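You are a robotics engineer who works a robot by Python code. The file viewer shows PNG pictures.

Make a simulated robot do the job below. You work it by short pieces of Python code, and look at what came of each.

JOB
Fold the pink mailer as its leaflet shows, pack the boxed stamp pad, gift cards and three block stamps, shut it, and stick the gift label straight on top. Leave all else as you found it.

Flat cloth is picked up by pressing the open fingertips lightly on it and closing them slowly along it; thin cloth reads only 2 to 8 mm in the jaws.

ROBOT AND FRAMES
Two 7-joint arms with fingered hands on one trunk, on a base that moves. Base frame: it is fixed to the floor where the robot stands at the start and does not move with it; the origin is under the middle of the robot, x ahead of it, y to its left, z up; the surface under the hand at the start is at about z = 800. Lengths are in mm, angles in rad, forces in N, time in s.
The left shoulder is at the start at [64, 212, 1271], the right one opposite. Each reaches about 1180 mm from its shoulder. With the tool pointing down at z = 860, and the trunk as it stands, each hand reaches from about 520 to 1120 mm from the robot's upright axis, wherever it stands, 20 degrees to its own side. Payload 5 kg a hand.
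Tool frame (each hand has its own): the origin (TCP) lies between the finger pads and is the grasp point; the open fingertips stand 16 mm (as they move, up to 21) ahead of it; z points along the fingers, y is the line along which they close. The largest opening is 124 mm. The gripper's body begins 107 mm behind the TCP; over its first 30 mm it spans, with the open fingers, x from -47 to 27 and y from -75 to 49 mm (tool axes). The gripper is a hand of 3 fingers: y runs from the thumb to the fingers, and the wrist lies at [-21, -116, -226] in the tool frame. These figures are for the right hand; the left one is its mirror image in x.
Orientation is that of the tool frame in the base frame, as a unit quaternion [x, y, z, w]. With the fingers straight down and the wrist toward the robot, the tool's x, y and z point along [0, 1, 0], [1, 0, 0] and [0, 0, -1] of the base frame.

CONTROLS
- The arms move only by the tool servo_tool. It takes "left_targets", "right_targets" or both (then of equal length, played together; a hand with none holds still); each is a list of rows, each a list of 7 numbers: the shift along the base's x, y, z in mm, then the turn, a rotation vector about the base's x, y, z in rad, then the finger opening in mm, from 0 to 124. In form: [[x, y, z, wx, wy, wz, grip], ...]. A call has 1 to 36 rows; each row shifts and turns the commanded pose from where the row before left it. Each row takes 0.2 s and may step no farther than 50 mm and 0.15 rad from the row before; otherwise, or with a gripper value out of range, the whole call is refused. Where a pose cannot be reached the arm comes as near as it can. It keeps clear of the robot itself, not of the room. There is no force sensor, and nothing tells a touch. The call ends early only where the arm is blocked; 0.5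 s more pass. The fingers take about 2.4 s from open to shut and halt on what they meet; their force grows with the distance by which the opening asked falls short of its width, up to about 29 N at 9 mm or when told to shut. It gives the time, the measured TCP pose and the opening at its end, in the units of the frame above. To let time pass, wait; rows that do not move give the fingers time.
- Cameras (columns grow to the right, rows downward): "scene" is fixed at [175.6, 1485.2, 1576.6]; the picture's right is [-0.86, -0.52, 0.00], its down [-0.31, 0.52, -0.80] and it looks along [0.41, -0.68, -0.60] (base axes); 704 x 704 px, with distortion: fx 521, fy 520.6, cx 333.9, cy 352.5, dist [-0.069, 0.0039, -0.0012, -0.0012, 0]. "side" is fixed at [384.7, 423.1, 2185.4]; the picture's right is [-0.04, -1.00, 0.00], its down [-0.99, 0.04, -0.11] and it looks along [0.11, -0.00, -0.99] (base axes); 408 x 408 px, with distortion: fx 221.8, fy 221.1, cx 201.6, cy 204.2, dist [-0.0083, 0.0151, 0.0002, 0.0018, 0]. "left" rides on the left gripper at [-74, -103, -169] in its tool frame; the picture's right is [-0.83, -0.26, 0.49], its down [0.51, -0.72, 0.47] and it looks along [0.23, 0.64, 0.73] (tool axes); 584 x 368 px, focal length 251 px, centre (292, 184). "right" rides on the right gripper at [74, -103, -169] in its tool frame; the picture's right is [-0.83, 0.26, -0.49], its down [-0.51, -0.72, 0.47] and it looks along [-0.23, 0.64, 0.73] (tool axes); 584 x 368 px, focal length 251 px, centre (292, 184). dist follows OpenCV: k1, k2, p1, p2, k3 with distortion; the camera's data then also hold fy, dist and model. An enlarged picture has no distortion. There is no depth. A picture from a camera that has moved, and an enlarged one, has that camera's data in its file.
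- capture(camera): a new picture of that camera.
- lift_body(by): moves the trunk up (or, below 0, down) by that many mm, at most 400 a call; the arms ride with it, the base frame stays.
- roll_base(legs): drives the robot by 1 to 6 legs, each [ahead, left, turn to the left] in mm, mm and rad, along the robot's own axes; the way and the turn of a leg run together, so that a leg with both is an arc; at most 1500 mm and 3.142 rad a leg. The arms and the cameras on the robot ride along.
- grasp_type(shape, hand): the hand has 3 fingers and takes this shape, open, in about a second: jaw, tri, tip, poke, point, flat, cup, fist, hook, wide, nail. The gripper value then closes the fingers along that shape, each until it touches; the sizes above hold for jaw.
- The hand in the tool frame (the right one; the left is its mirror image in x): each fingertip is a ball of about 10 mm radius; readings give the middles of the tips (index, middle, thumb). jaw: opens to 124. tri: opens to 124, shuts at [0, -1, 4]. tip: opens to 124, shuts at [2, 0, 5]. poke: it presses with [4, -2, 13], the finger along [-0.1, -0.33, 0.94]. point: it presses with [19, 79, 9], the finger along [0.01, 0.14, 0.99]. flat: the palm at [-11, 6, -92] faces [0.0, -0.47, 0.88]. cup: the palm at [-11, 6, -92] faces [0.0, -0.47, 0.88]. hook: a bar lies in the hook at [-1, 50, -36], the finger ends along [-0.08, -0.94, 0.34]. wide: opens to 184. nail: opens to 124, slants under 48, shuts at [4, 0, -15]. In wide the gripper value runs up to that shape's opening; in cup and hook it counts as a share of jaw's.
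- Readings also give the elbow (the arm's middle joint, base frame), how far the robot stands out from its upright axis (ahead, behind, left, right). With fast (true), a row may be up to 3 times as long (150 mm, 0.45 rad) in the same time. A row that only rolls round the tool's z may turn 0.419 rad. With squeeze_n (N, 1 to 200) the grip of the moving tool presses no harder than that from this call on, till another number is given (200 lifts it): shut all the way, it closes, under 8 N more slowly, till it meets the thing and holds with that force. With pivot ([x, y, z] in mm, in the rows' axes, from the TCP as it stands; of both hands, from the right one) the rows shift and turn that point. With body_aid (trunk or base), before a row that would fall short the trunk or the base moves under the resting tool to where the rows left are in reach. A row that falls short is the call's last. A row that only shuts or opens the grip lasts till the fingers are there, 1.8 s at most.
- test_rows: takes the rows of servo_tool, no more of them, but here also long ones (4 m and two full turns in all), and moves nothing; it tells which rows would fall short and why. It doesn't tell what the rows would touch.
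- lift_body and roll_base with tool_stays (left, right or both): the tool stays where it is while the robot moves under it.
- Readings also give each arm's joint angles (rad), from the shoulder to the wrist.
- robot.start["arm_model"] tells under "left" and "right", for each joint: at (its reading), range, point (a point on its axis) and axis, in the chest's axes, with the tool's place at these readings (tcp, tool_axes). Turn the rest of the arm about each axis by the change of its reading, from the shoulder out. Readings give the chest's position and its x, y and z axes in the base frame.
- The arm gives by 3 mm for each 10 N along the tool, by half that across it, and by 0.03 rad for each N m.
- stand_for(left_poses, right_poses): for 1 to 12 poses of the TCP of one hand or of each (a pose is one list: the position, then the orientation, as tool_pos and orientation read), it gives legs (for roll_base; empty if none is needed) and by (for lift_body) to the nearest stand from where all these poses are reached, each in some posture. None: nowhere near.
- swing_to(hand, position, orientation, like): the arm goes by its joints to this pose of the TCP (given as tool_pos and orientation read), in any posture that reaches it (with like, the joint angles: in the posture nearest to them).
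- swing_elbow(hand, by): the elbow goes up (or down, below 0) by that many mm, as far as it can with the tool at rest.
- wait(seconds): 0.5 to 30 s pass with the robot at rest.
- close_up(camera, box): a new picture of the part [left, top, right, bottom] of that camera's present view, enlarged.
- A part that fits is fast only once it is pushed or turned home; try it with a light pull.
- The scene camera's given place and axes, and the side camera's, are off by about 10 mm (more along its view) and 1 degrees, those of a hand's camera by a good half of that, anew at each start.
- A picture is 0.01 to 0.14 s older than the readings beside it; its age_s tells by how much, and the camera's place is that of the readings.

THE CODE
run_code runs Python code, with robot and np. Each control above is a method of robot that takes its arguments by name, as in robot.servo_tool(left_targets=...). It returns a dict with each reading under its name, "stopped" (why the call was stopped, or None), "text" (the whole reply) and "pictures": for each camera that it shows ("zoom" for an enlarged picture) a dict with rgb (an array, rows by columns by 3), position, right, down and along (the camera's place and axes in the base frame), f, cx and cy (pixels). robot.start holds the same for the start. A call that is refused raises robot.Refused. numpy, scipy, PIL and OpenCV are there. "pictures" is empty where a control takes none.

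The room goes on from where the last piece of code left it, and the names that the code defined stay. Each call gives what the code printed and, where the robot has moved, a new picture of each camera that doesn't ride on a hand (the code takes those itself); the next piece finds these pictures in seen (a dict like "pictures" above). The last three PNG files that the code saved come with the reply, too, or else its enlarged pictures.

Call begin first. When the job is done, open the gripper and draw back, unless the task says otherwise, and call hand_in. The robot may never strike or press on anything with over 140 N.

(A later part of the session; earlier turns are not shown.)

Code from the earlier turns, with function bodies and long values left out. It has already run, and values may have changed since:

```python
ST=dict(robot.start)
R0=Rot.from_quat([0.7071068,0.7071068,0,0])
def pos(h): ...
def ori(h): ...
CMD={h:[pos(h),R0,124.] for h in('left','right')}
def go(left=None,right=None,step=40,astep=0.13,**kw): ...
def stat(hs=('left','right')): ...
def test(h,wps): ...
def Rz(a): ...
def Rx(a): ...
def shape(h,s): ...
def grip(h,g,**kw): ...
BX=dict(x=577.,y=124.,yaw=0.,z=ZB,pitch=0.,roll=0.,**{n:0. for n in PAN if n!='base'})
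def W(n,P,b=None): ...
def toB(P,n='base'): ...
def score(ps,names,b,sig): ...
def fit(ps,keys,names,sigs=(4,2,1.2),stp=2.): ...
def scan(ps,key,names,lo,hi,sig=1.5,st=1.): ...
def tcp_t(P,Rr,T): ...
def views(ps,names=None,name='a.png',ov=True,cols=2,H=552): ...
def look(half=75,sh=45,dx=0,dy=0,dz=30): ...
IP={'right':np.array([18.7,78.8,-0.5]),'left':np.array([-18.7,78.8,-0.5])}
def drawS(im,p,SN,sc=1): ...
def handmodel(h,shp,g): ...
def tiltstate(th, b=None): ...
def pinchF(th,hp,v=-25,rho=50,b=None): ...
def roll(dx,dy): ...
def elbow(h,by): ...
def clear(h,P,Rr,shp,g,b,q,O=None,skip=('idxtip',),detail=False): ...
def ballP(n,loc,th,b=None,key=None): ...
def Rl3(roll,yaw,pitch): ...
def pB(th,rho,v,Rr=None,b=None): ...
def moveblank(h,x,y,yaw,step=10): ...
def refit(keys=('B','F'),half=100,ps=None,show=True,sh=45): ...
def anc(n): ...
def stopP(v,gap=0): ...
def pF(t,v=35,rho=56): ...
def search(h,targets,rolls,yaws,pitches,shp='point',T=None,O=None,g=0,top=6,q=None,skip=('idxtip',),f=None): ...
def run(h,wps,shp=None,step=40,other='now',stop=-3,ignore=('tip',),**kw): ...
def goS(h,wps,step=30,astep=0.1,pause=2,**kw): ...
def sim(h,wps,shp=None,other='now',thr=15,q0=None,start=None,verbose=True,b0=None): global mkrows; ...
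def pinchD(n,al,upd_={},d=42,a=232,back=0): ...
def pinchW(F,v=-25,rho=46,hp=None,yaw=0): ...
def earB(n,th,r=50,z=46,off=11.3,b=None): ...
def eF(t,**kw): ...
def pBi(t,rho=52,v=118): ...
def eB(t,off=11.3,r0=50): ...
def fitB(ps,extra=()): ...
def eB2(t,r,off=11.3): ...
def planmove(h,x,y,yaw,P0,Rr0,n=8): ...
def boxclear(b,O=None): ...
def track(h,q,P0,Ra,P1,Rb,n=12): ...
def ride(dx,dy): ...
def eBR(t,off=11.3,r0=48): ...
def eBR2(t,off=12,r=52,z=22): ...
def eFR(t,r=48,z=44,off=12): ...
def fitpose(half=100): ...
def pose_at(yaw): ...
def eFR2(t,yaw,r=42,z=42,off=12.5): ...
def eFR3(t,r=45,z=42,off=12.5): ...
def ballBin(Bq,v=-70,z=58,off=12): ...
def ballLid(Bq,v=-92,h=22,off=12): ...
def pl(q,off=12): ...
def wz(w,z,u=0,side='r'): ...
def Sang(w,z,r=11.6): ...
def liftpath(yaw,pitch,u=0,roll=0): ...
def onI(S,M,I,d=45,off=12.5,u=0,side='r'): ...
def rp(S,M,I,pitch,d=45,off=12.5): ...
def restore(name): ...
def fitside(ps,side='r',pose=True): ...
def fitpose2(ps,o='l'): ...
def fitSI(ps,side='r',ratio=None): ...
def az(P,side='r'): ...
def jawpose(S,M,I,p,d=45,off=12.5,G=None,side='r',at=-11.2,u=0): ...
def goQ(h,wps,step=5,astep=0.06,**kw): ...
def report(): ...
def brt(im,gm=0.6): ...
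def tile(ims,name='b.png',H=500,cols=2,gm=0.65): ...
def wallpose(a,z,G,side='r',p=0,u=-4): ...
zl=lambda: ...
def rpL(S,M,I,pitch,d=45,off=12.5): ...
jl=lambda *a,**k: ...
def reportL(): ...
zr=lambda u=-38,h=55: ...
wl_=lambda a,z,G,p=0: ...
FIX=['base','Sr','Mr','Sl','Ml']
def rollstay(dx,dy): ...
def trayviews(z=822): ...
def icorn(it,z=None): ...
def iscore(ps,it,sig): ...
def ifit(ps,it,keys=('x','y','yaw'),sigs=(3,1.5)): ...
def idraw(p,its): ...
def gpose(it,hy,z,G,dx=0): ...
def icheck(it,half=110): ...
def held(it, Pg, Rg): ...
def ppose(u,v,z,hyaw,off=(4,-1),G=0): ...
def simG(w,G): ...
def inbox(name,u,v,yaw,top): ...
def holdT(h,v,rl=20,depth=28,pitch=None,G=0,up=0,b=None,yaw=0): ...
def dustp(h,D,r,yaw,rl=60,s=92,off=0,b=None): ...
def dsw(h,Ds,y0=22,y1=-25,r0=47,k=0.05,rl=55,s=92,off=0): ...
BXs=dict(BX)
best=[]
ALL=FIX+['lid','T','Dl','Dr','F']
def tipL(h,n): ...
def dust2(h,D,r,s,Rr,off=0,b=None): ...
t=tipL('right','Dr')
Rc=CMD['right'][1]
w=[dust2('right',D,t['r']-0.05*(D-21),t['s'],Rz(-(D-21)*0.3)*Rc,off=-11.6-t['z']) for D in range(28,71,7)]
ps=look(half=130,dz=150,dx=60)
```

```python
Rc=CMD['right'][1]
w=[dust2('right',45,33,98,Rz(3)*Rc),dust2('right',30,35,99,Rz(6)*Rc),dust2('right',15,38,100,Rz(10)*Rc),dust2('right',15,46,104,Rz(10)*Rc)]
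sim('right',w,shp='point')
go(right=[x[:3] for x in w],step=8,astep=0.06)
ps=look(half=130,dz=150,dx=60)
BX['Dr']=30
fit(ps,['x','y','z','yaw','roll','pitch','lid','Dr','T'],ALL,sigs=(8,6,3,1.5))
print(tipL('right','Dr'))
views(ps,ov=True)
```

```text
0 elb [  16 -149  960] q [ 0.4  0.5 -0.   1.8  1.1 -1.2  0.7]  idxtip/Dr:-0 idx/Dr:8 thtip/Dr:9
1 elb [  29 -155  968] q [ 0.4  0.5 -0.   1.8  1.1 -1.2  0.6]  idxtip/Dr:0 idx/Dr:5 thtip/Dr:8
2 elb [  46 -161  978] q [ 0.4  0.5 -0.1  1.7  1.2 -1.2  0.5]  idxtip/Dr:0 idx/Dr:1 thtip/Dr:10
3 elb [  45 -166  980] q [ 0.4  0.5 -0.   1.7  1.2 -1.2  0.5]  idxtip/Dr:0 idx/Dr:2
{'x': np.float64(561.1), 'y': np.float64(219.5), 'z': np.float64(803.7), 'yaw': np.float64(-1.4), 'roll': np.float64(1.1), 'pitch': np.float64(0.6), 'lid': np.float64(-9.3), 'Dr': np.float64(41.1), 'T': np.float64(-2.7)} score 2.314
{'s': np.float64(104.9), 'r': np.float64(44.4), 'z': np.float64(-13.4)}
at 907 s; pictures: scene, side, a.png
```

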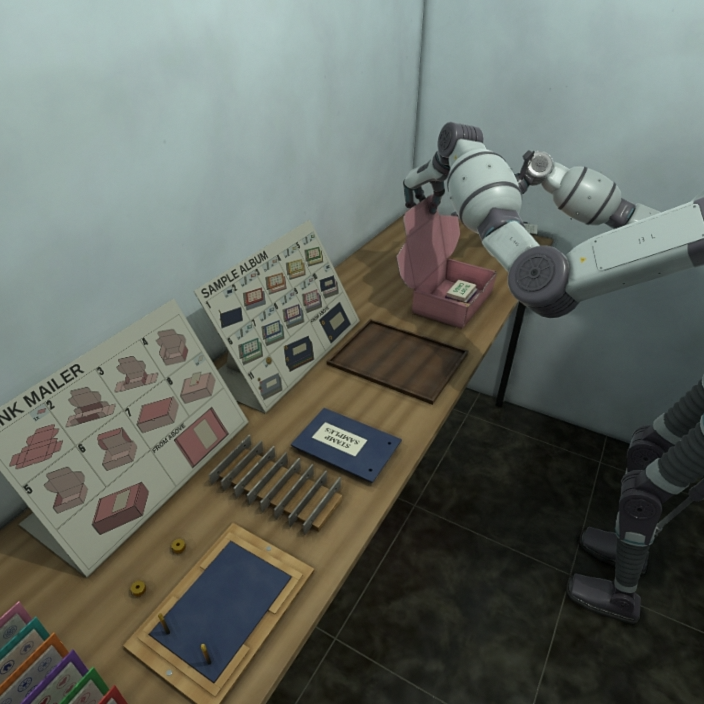

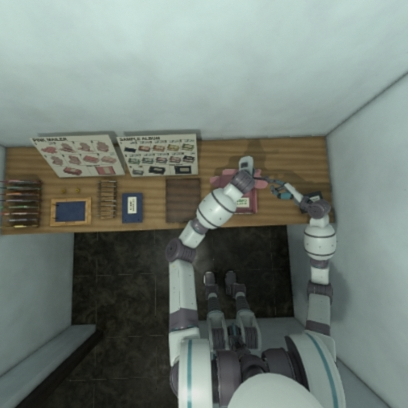

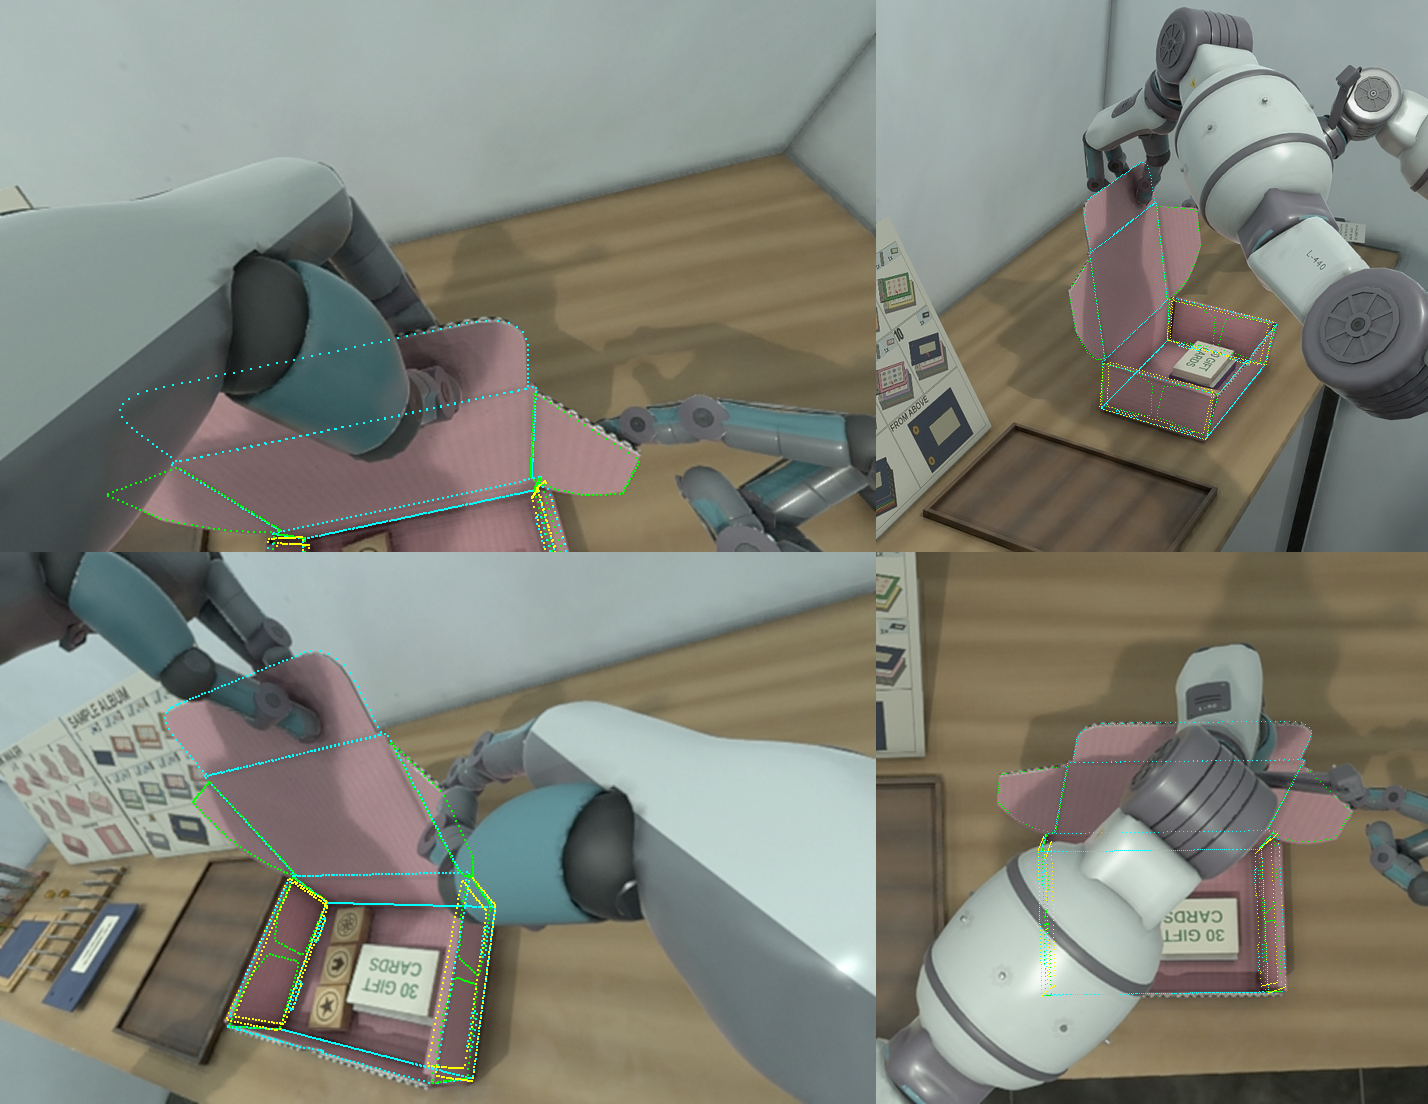

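```python
bu=dict(BX); bl=dict(BX); bl.update(x=563.5,y=228,z=804,yaw=-6.5,roll=0.4,pitch=0,lid=-11.3,T=-2.5)
def mixb(a,b,f): return {k:a[k]+(b[k]-a[k])*f for k in a}
Rc=CMD['right'][1]
w=[dust2('right',D,45-0.03*(D-41),105,Rz(-(D-41)*0.42)*Rc,b=mixb(bu,bl,min(1,(D-41)/25))) for D in range(45,106,6)]
sim('right',w[::3]+w[-1:],shp='point')
go(right=[x[:3] for x in w],step=8,astep=0.06)
ps=look(half=130,dz=150,dx=60)
BX.update(bl); BX['Dr']=100
fit(ps,['x','y','z','yaw','roll','pitch','lid','Dr','T'],ALL,sigs=(8,6,3,1.5))
print(tipL('right','Dr'))
views(ps,ov=True)
```

```text
0 elb [  37 -165  976] q [ 0.4  0.5 -0.   1.7  1.2 -1.2  0.6]  idxtip/Dr:-1 idx/Dr:6
1 elb [   7 -151  959] q [ 0.3  0.5 -0.   1.9  1.  -1.2  0.8]  idxtip/Dr:-7 idx/Dr:3
2 elb [ -11 -125  942] q [ 0.3  0.4 -0.   2.   0.8 -1.1  1. ]  idxtip/Dr:-7 idx/Dr:4
3 elb [-20 -87 925] q [ 0.3  0.3 -0.1  2.   0.6 -1.1  1.1]  idxtip/Dr:-6 idx/Dr:7
4 elb [-22 -73 920] q [ 0.3  0.3 -0.1  2.1  0.5 -1.2  1.2]  idxtip/Dr:-4 idx/Dr:11
{'x': np.float64(565.5), 'y': np.float64(222.1), 'z': np.float64(801.1), 'yaw': np.float64(-2.4), 'roll': np.float64(0.7), 'pitch': np.float64(-1.8), 'lid': np.float64(-12.2), 'Dr': np.float64(118.7), 'T': np.float64(-1.4)} score 2.02
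{'s': np.float64(105.9), 'r': np.float64(45.1), 'z': np.float64(-21.4)}
at 912 s; pictures: scene, side, a.png
```

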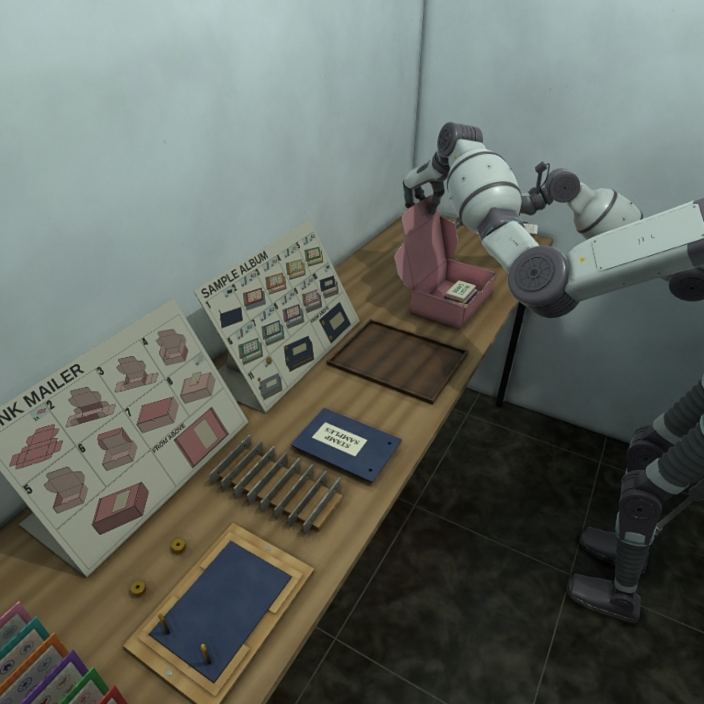

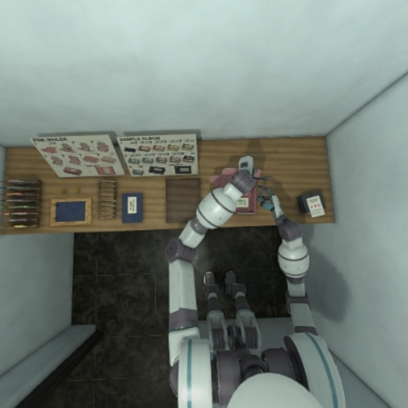

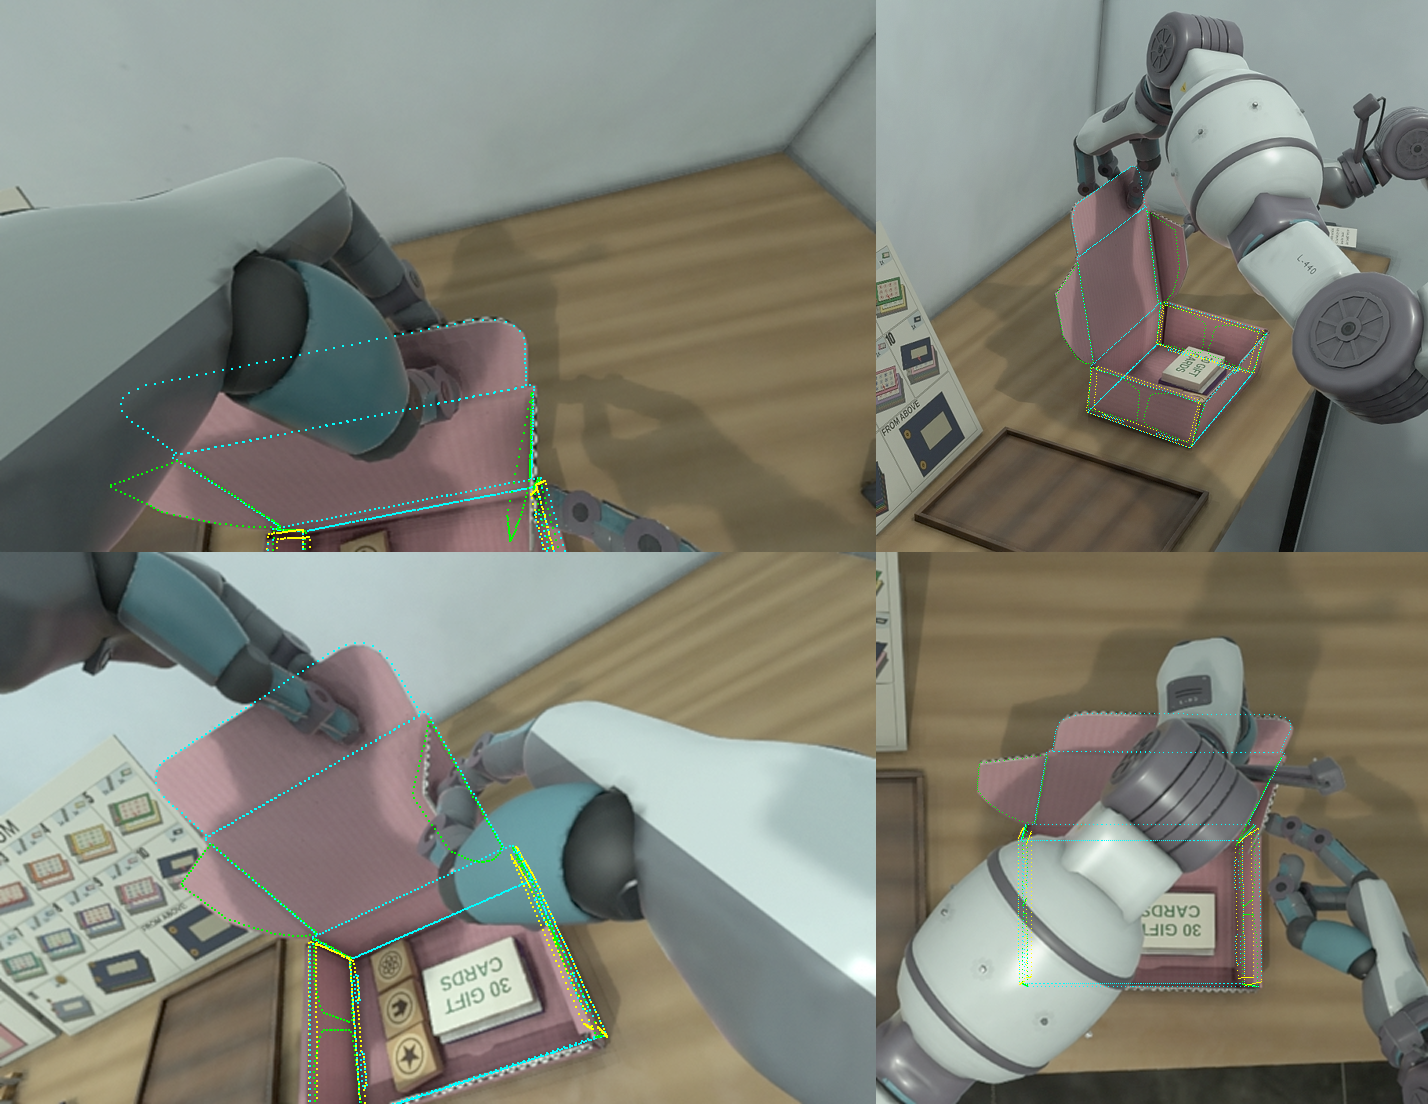

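```python
BX.update(z=803,pitch=0,Dr=105,lid=-10.5,x=563,y=224,yaw=-3.5,roll=0)
fit(ps,['x','y','yaw','roll','lid','T'],[n for n in ALL if n!='Dr'],sigs=(4,2,1.2))
fit(ps,['Dr'],['Dr'],sigs=(2,1.2))
t=tipL('right','Dr'); print(t)
D0=BX['Dr']; Rc=CMD['right'][1]
w=[dust2('right',D,t['r'],t['s'],Rz(-(D-D0)*0.3)*Rc,off=-11.6-t['z']) for D in np.linspace(D0,127,6)[1:]]
sim('right',w[-1:],shp='point')
```

```text
{'x': np.float64(562.7), 'y': np.float64(224.8), 'yaw': np.float64(-2.6), 'roll': np.float64(1.3), 'lid': np.float64(-10.5), 'T': np.float64(-2.4)} score 2.056
{'Dr': np.float64(105.3)} score 2.044
{'s': np.float64(107.7), 'r': np.float64(48.2), 'z': np.float64(-10.6)}
0 elb [-20 -25 908] q [ 0.3  0.2 -0.1  2.1  0.3 -1.2  1.3]  idxtip/Dr:-1 idx/Dr:15
at 912 s; pictures: none, as the robot has not moved
```

```python
w=[dust2('right',D,47-0.1*(D-D0),107,Rz(-(D-D0)*0.3)*Rc) for D in np.linspace(D0,127,6)[1:]]
go(right=[x[:3] for x in w],step=8,astep=0.06)
ps1=look(half=130,dz=150,dx=60)
BX['Dr']=127
fit(ps1,['x','y','yaw','roll','lid','T'],[n for n in ALL if n!='Dr'],sigs=(4,2,1.2)); fit(ps1,['Dr'],['Dr'],sigs=(3,2,1.2)); print(tipL('right','Dr'))
views(ps1,ov=True,name='b.png')
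w=[dust2('right',D,47,107,Rz(-(D-D0)*0.3)*Rc) for D in (115,100,85)]+[dust2('right',75,47,107,Rz(9)*Rc,off=15)]
go(right=[x[:3] for x in w],step=8,astep=0.06)
ps=look(half=130,dz=150,dx=60)
BX['Dr']=98
fit(ps,['x','y','yaw','roll','lid','T'],[n for n in ALL if n!='Dr'],sigs=(4,2,1.2)); scan(ps,'Dr',['Dr'],70,125)
views(ps,ov=True)
```

```text
{'x': np.float64(565.9), 'y': np.float64(223.3), 'yaw': np.float64(-1.7), 'roll': np.float64(1.4), 'lid': np.float64(-9.5), 'T': np.float64(-0.8)} score 1.959
{'Dr': np.float64(126.0)} score 1.83
{'s': np.float64(108.6), 'r': np.float64(45.4), 'z': np.float64(-12.5)}
{'x': np.float64(567.1), 'y': np.float64(213.0), 'yaw': np.float64(0.0), 'roll': np.float64(-0.0), 'lid': np.float64(-7.9), 'T': np.float64(-1.9)} score 2.042
Dr 85.0 [(85.0, 2.1), (121.0, 1.44), (115.0, 1.27)]
at 916 s; pictures: scene, side, b.png, a.png
```

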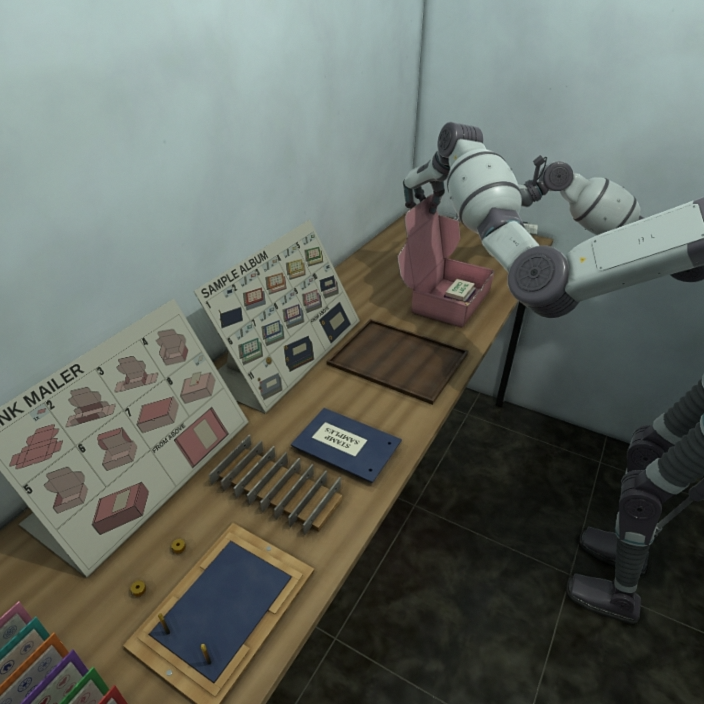

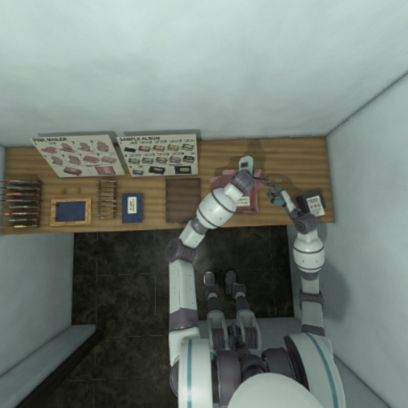

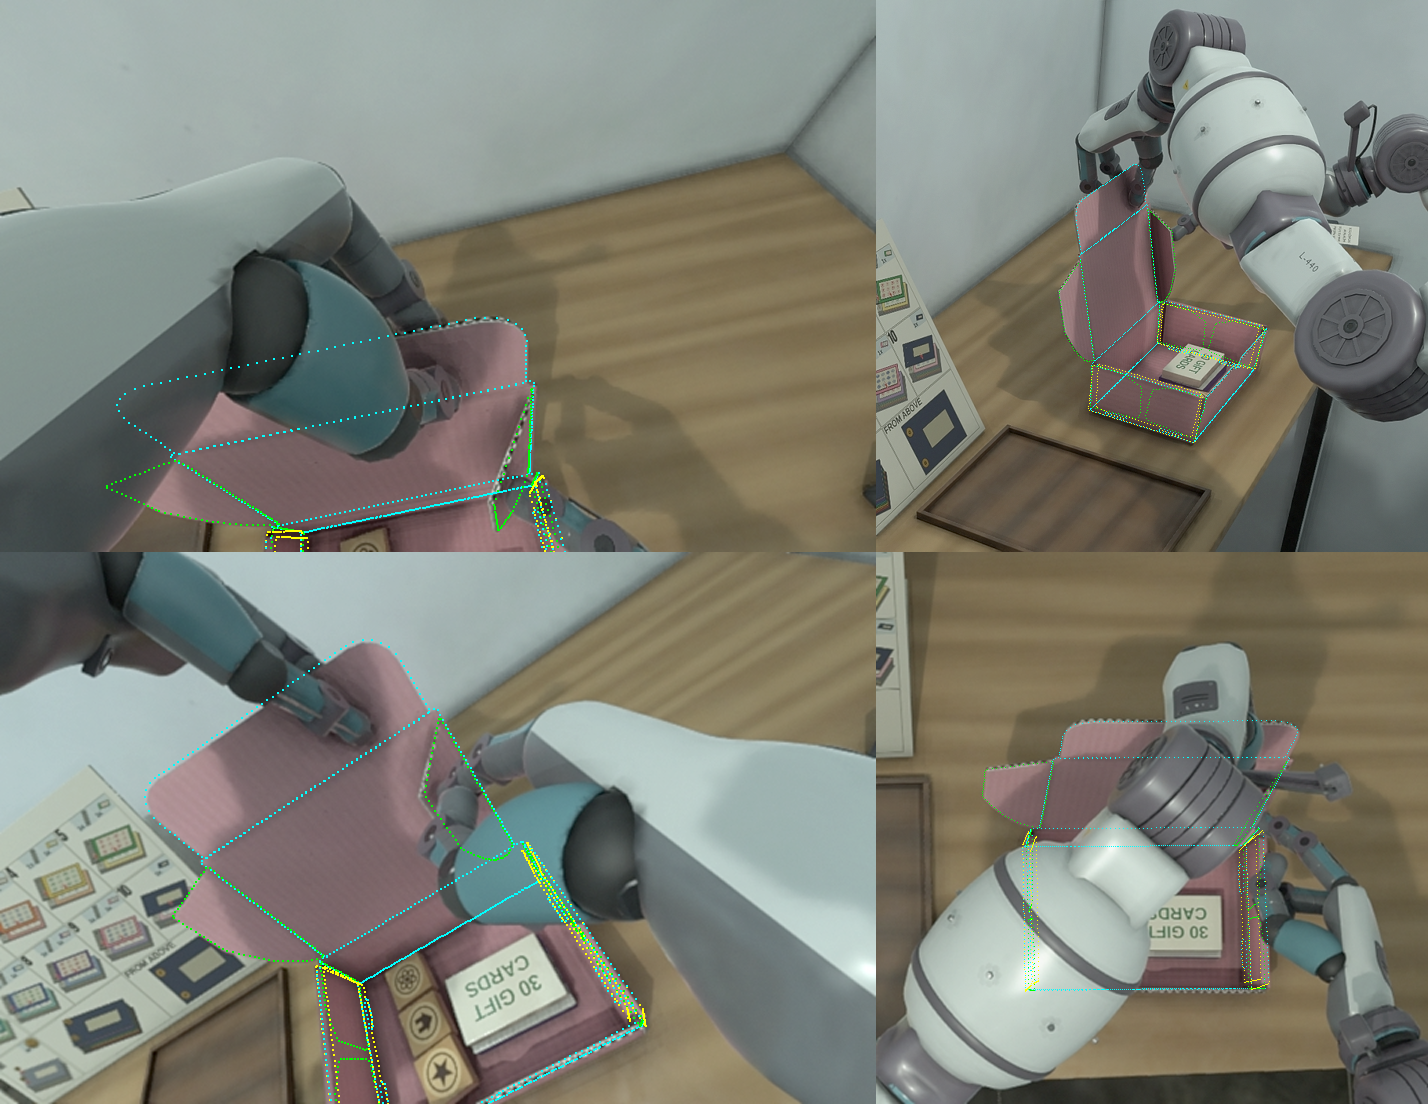

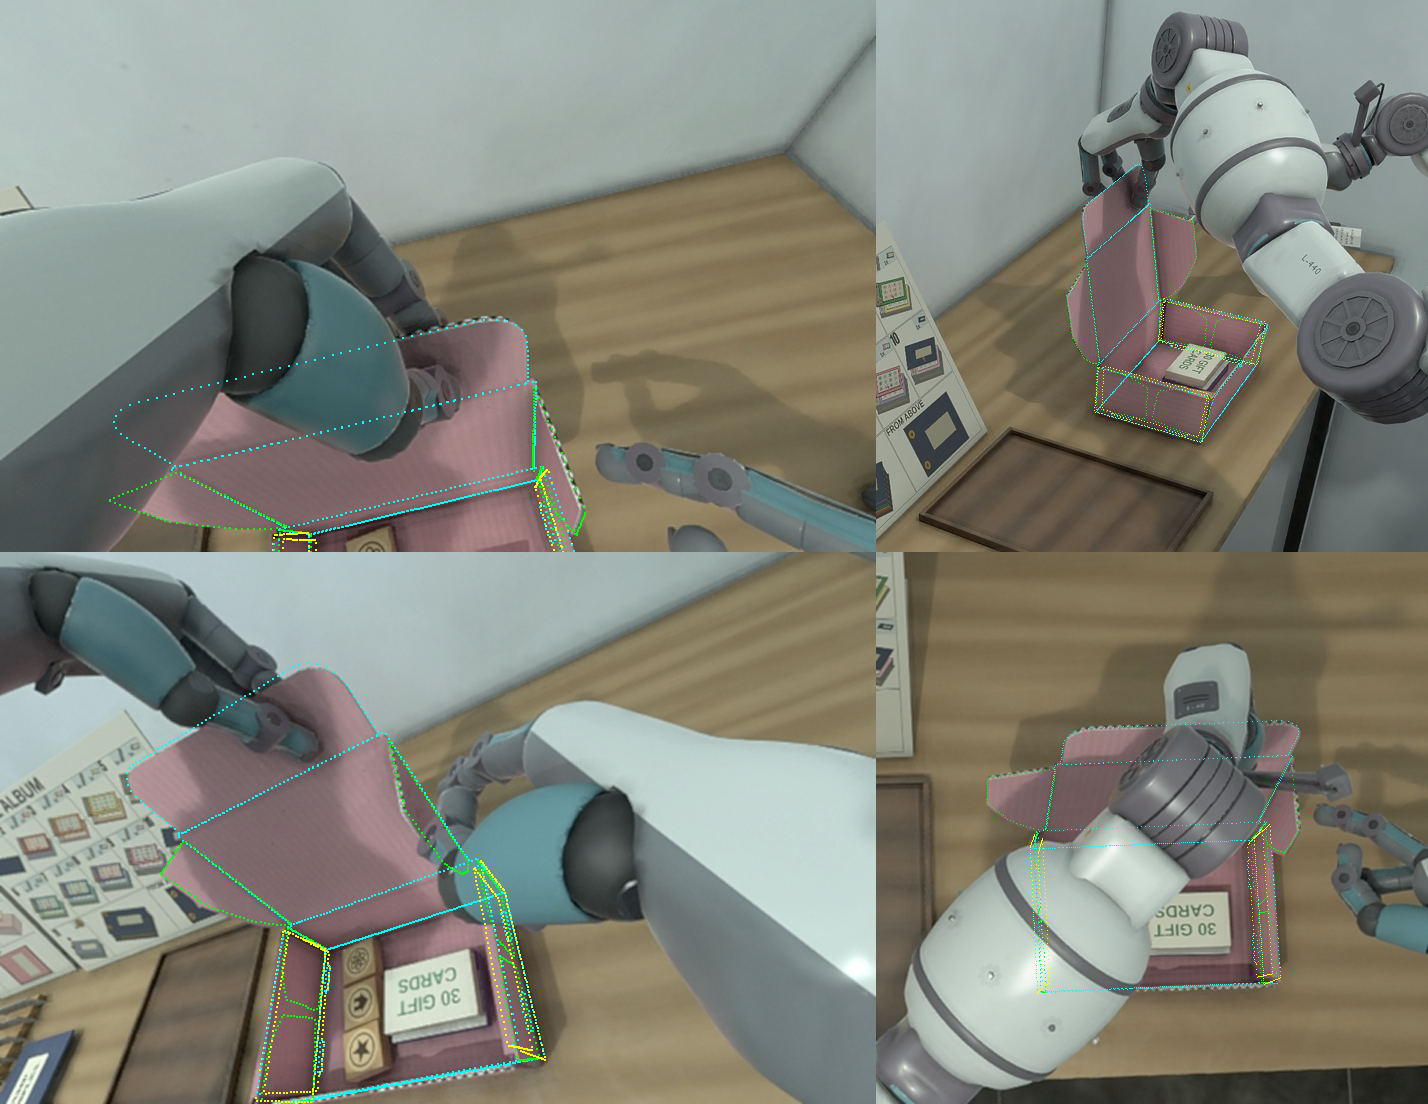

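```python
bu=dict(BX); bl=dict(BX); bl.update(x=565.9,y=223.3,yaw=-1.7,roll=1.4,lid=-9.5,T=-0.8)
seq=[(85,0),(95,.2),(105,.5),(115,.8),(125,1),(132,1),(139,1)]
w=[dust2('right',D,48-0.07*(D-85),106,Rz(-(D-D0)*0.3)*Rc,b=mixb(bu,bl,f)) for D,f in seq]
sim('right',w[-2:],shp='point')
go(right=[x[:3] for x in w],step=8,astep=0.06)
ps1=look(half=130,dz=150,dx=60); robot.wait(seconds=2)
BX.update(bl); BX['Dr']=139
fit(ps1,['x','y','yaw','roll','lid','T'],[n for n in ALL if n!='Dr'],sigs=(4,2,1.2)); fit(ps1,['Dr'],['Dr'],sigs=(3,2,1.2)); print(tipL('right','Dr'))
go(right=[x[:3] for x in w[-2::-1]]+[dust2('right',80,47,107,Rz(9)*Rc,off=20,b=bu)[:3]],step=8,astep=0.06)
ps=look(half=130,dz=150,dx=60)
BX.update(bu)
fit(ps,['x','y','yaw','roll','lid','T'],[n for n in ALL if n!='Dr'],sigs=(4,2,1.2)); scan(ps,'Dr',['Dr'],70,115)
views(ps,ov=True)
```

```text
0 elb [-17 -17 907] q [ 0.3  0.2 -0.1  2.1  0.3 -1.2  1.3]  idxtip/Dr:-3 idx/Dr:13
1 elb [-15  -2 905] q [ 0.3  0.2 -0.1  2.1  0.2 -1.2  1.3]  idxtip/Dr:-2 idx/Dr:14
{'x': np.float64(571.3), 'y': np.float64(214.8), 'yaw': np.float64(0.4), 'roll': np.float64(0.3), 'lid': np.float64(-6.5), 'T': np.float64(-1.7)} score 1.98
{'Dr': np.float64(140.9)} score 1.725
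{'s': np.float64(108.2), 'r': np.float64(46.7), 'z': np.float64(-15.6)}
{'x': np.float64(563.7), 'y': np.float64(199.3), 'yaw': np.float64(7.9), 'roll': np.float64(1.4), 'lid': np.float64(-6.8), 'T': np.float64(-2.5)} score 1.891
Dr 102.0 [(102.0, 2.08), (105.0, 2.04), (77.0, 1.45)]
at 925 s; pictures: scene, side, a.png
```

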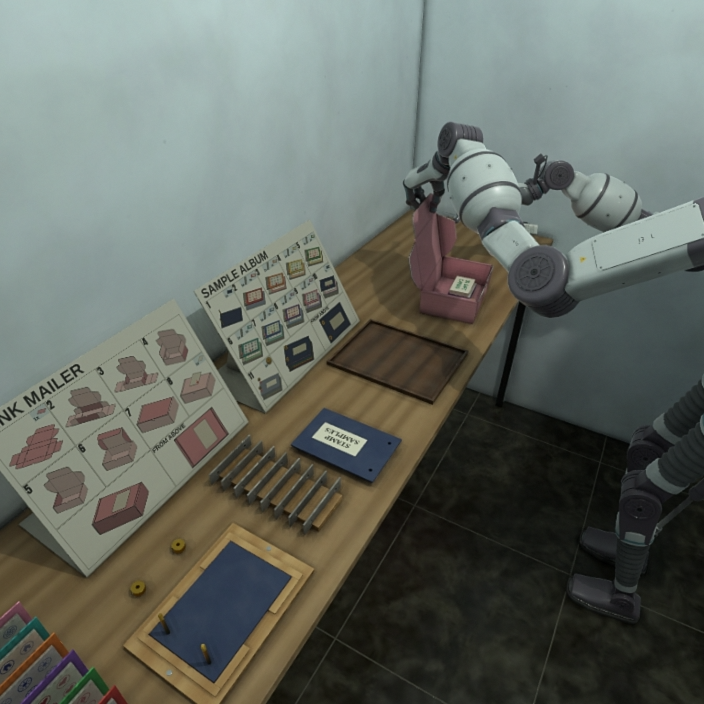

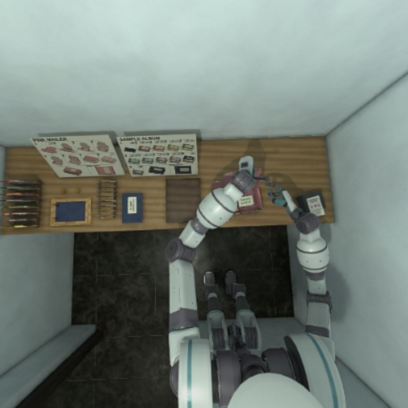

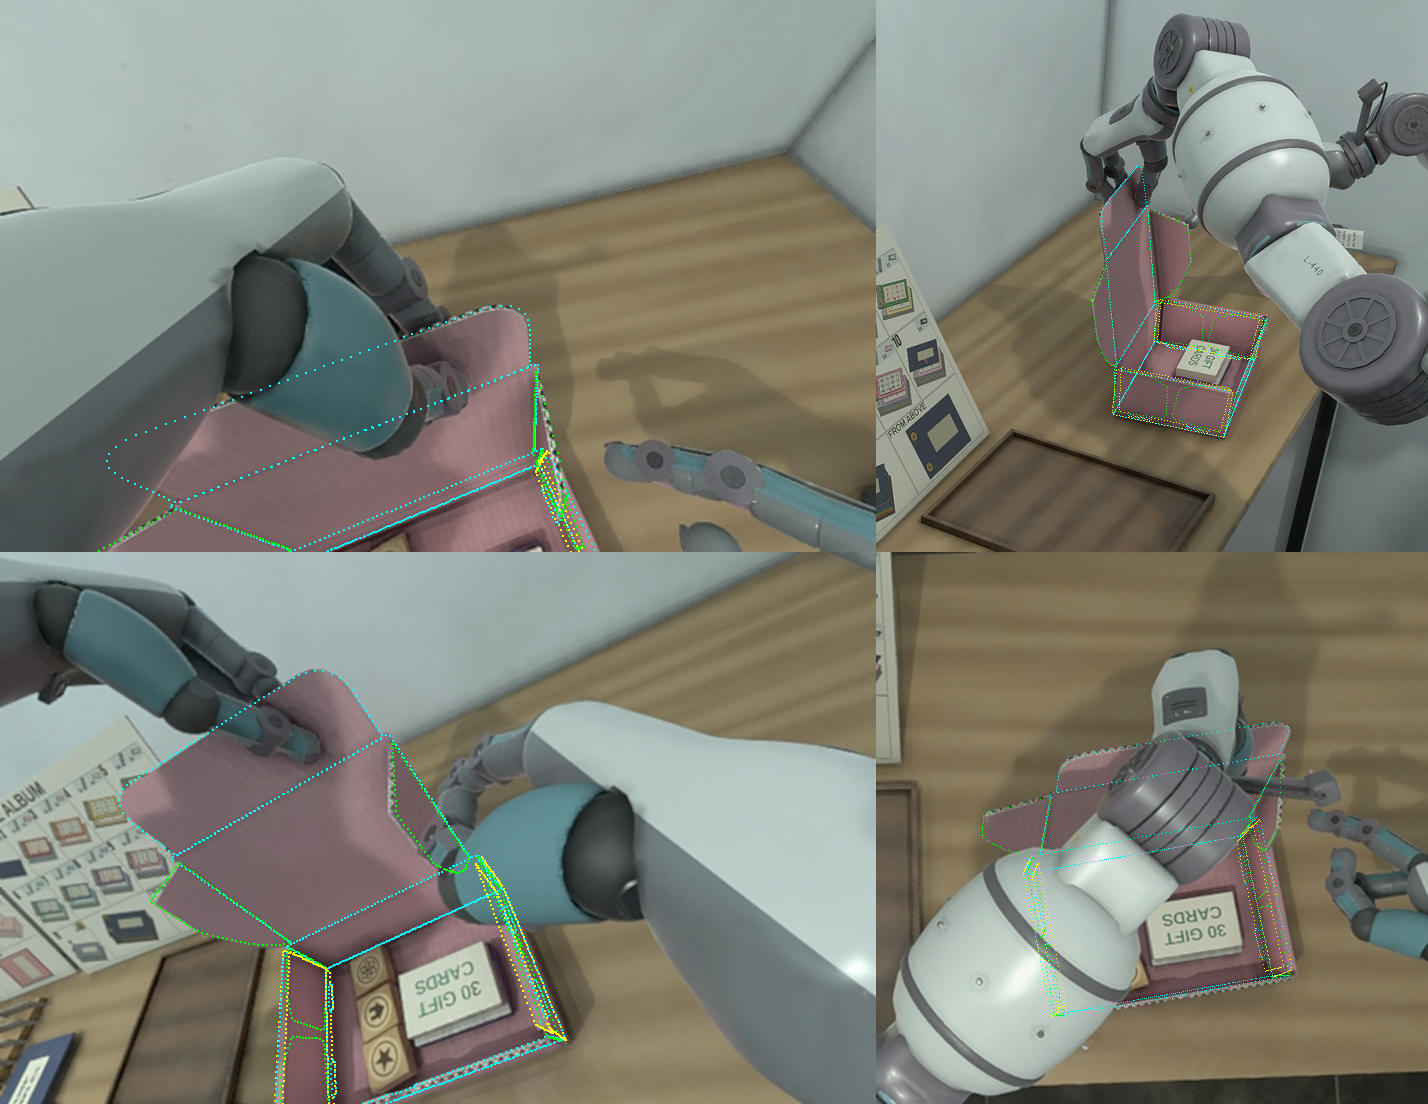

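```python
BX.update(z=802.4,roll=0,pitch=0)
# right hand back
PR=(np.array([470,-40,1040.]),Rz(5)*Rx(25)*R0,0)
sim('right',[PR],shp='point')
go(right=[PR],step=30,astep=0.1)
grip('left',40)
P,Rr,_=CMD['left']
up=W('T',[400,0,0])-W('T',[300,0,0])
goS('left',[(P+0.75*up,Rr,40)],step=15)
PL=(np.array([560,470,1080.]),Rz(-10)*Rx(-35)*R0,40)
sim('left',[PL])
go(left=[PL],step=35,astep=0.1)
shape('left','point'); shape('right','jaw')
ps=look(half=130,dz=150,dx=60)
fit(ps,['x','y','yaw','lid','T'],[n for n in ALL if n!='Dr'],sigs=(4,2,1.2)); scan(ps,'Dr',['Dr'],70,115); scan(ps,'Dl',['Dl'],-20,20)
views(ps,ov=True)
```

```text
0 elb [ -26 -308 1084] q [ 0.3  0.9 -0.   2.   1.1 -1.2  0.5]  arm/rwall:14
0 elb [ 104  795 1063] q [ 0.7  0.7 -0.3  1.9  1.2 -1.2  0.5]  midtip/T:4 idxtip/T:12
{'x': np.float64(566.1), 'y': np.float64(195.2), 'yaw': np.float64(7.9), 'lid': np.float64(-5.8), 'T': np.float64(-2.3)} score 2.433
Dr 101.0 [(101.0, 2.09), (105.0, 1.96), (114.0, 1.71)]
Dl -2.0 [(-2.0, 3.29), (17.0, 1.57)]
at 936 s; pictures: scene, side, a.png
```

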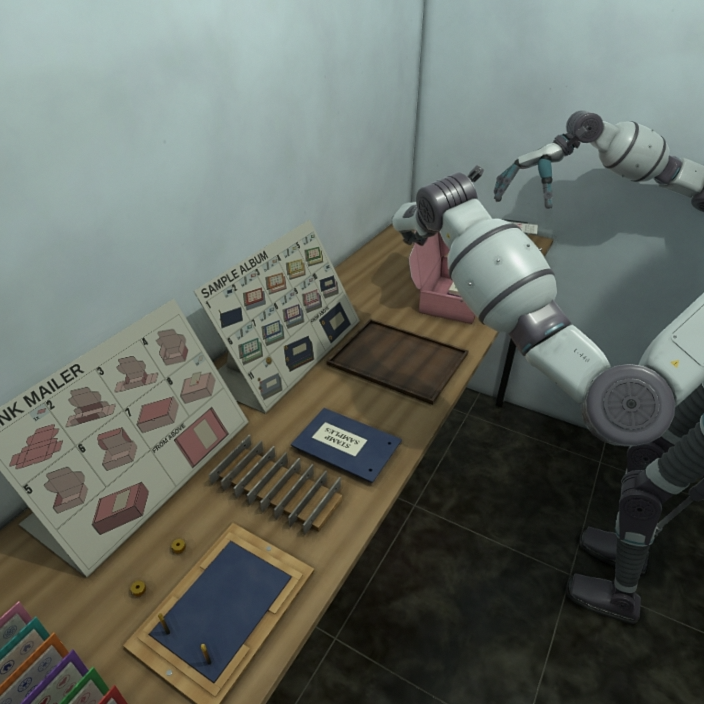

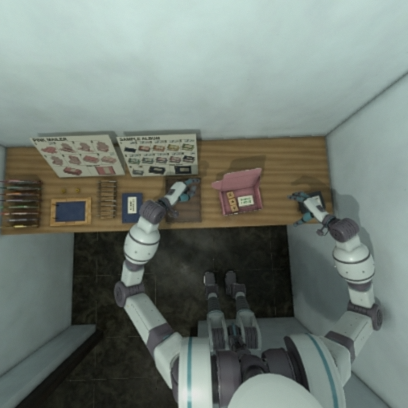

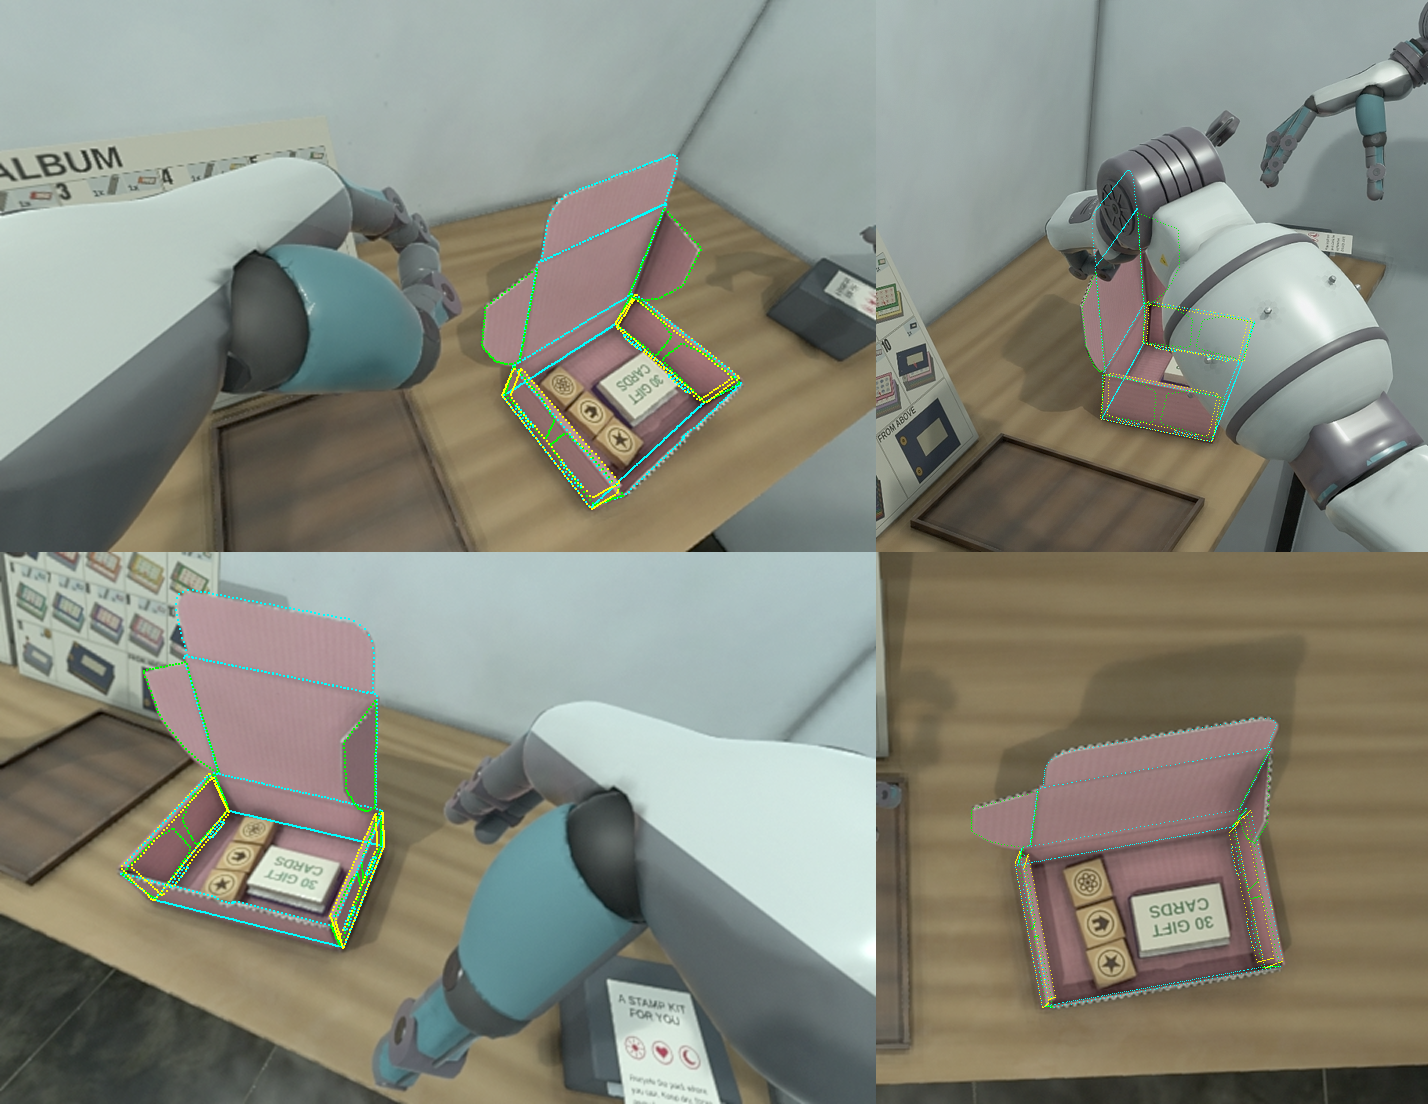

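```python
wr=[(np.array([560,100,1120.]),Rz(8)*Rx(22)*R0,40),holdT('right',70,G=40,up=70),holdT('right',70,G=40),holdT('right',70,G=0)]
SR=sim('right',wr,shp='jaw')
wl=[dustp('left',-2,110,22,55,s=102,off=14),dustp('left',-2,48,22,55,s=102,off=8)]+[dustp('left',D,48-D*0.04,22-50*D/130,55,s=102) for D in (0,30,60,90,138)]
sim('left',wl,shp='point',other=SR['S'])
print(test('right',wr)); print(test('left',[x[:3] for x in wl]))
```

```text
0 elb [ 145 -223 1085] q [ 0.8  0.7 -0.4  2.   1.  -1.4  0.6]  arm/rwall:17
1 elb [ 285  -57 1121] q [ 1.1  0.3 -0.6  1.5  0.8 -1.5  0.7]  midtip/T:14
2 elb [ 256  -66 1086] q [ 1.   0.3 -0.7  1.5  0.7 -1.4  0.7]  
3 elb [ 256  -66 1086] q [ 1.   0.3 -0.7  1.5  0.7 -1.4  0.7]  idxtip/T:-3 thtip/T:-2 midtip/T:-2 idx/T:0 th/T:5 midtip/lid:10 mid/T:11 thtip/lid:15
0 elb [ 105  730 1010] q [ 0.6  0.5 -0.3  1.5  1.5 -1.2  0.3]  
1 elb [ 114  705 1000] q [ 0.6  0.5 -0.3  1.5  1.4 -1.2  0.4]  idxtip/Dl:8 idx/Dl:10
2 elb [107 709 998] q [ 0.6  0.5 -0.3  1.5  1.4 -1.2  0.4]  idxtip/Dl:0 idx/Dl:2
3 elb [ 58 719 979] q [ 0.5  0.5 -0.3  1.8  1.2 -1.   0.7]  idxtip/Dl:0 idx/Dl:3
4 elb [ 26 694 954] q [ 0.4  0.5 -0.3  2.   0.8 -1.   1. ]  idxtip/Dl:-0 idx/Dl:8
5 elb [ 11 632 926] q [ 0.3  0.3 -0.3  2.1  0.4 -1.1  1.3]  idxtip/Dl:-0 idx/Dl:12
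6 elb [ 11 510 905] q [ 0.3  0.1 -0.4  2.  -0.1 -1.3  1.5]  idxtip/Dl:-1 idx/Dl:14
every row is in reach
right fingertips at the last pose, as now bent (base frame): [[735.0, 298.0, 1030.0], [738.0, 275.0, 1021.0], [594.0, 269.0, 1047.0]]
every row is in reach
left fingertips at the last pose, as now bent (base frame): [[613.0, 282.0, 976.0], [501.0, 286.0, 1007.0], [570.0, 276.0, 1006.0]]
at 938 s; pictures: scene, side
```

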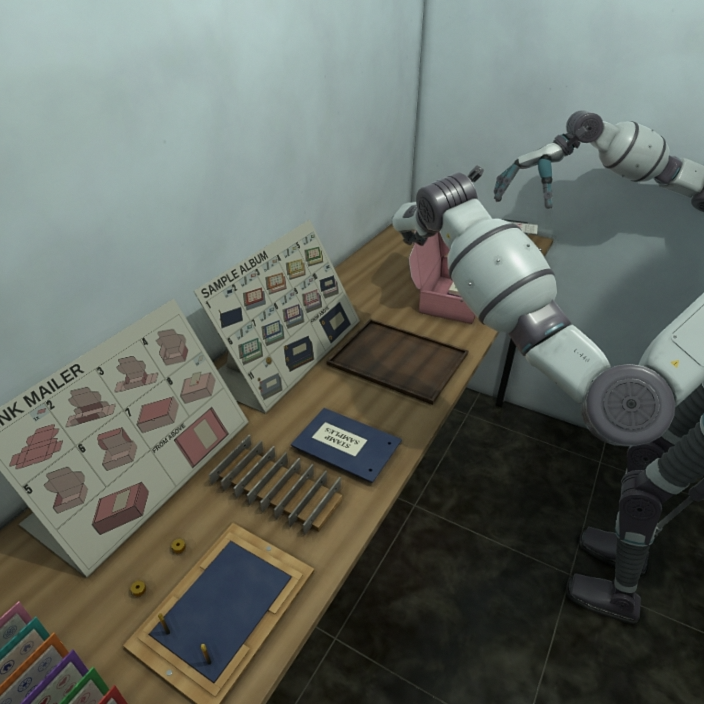

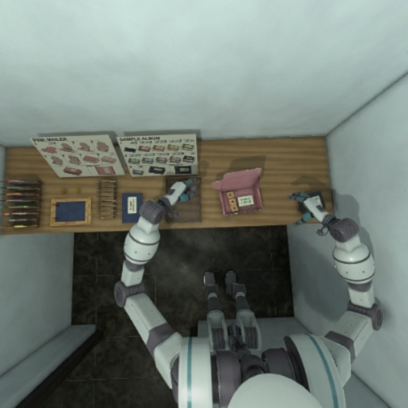

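```python
elbow('right',-50)
print(ST['right_elbow'])
go(right=wr[:2],left=[wl[0][:3]],step=30,astep=0.1)
goS('right',[holdT('right',70,G=40,up=40),holdT('right',70,G=40)],step=15)
grip('right',0,squeeze_n=200)
goS('left',[wl[1][:3]],step=15)
stat()
ps=look(half=130,dz=150,dx=60)
fit(ps,['x','y','yaw','lid','T'],[n for n in ALL if n!='Dr'],sigs=(4,2,1.2)); print(tipL('left','Dl'))
views(ps,ov=True)
```

```text
right elbow [-18.1, -259.5, 1032.0] [0.314, 0.754, 0.065, 2.044, 1.075, -1.361, 0.412]
[-18.1, -259.5, 1032.0]
left t 951.6 pos [583.8 389.7 962.5] err [-1.4  0.2 -1. ] aerr [-0.     0.002  0.   ] gap 118.9 q [0.613, 0.487, -0.316, 1.522, 1.414, -1.161, 0.38]
right t 951.6 pos [ 667.6  278.9 1038.4] err [ 3.  -0.5 -1.3] aerr [-0.002  0.001  0.   ] gap 0.1 q [0.962, 0.271, -0.559, 1.536, 0.677, -1.47, 0.613]
{'x': np.float64(566.0), 'y': np.float64(193.2), 'yaw': np.float64(8.8), 'lid': np.float64(-7.8), 'T': np.float64(4.2)} score 1.829
{'s': np.float64(101.9), 'r': np.float64(48.5), 'z': np.float64(-17.5)}
at 952 s; pictures: scene, side, a.png
```

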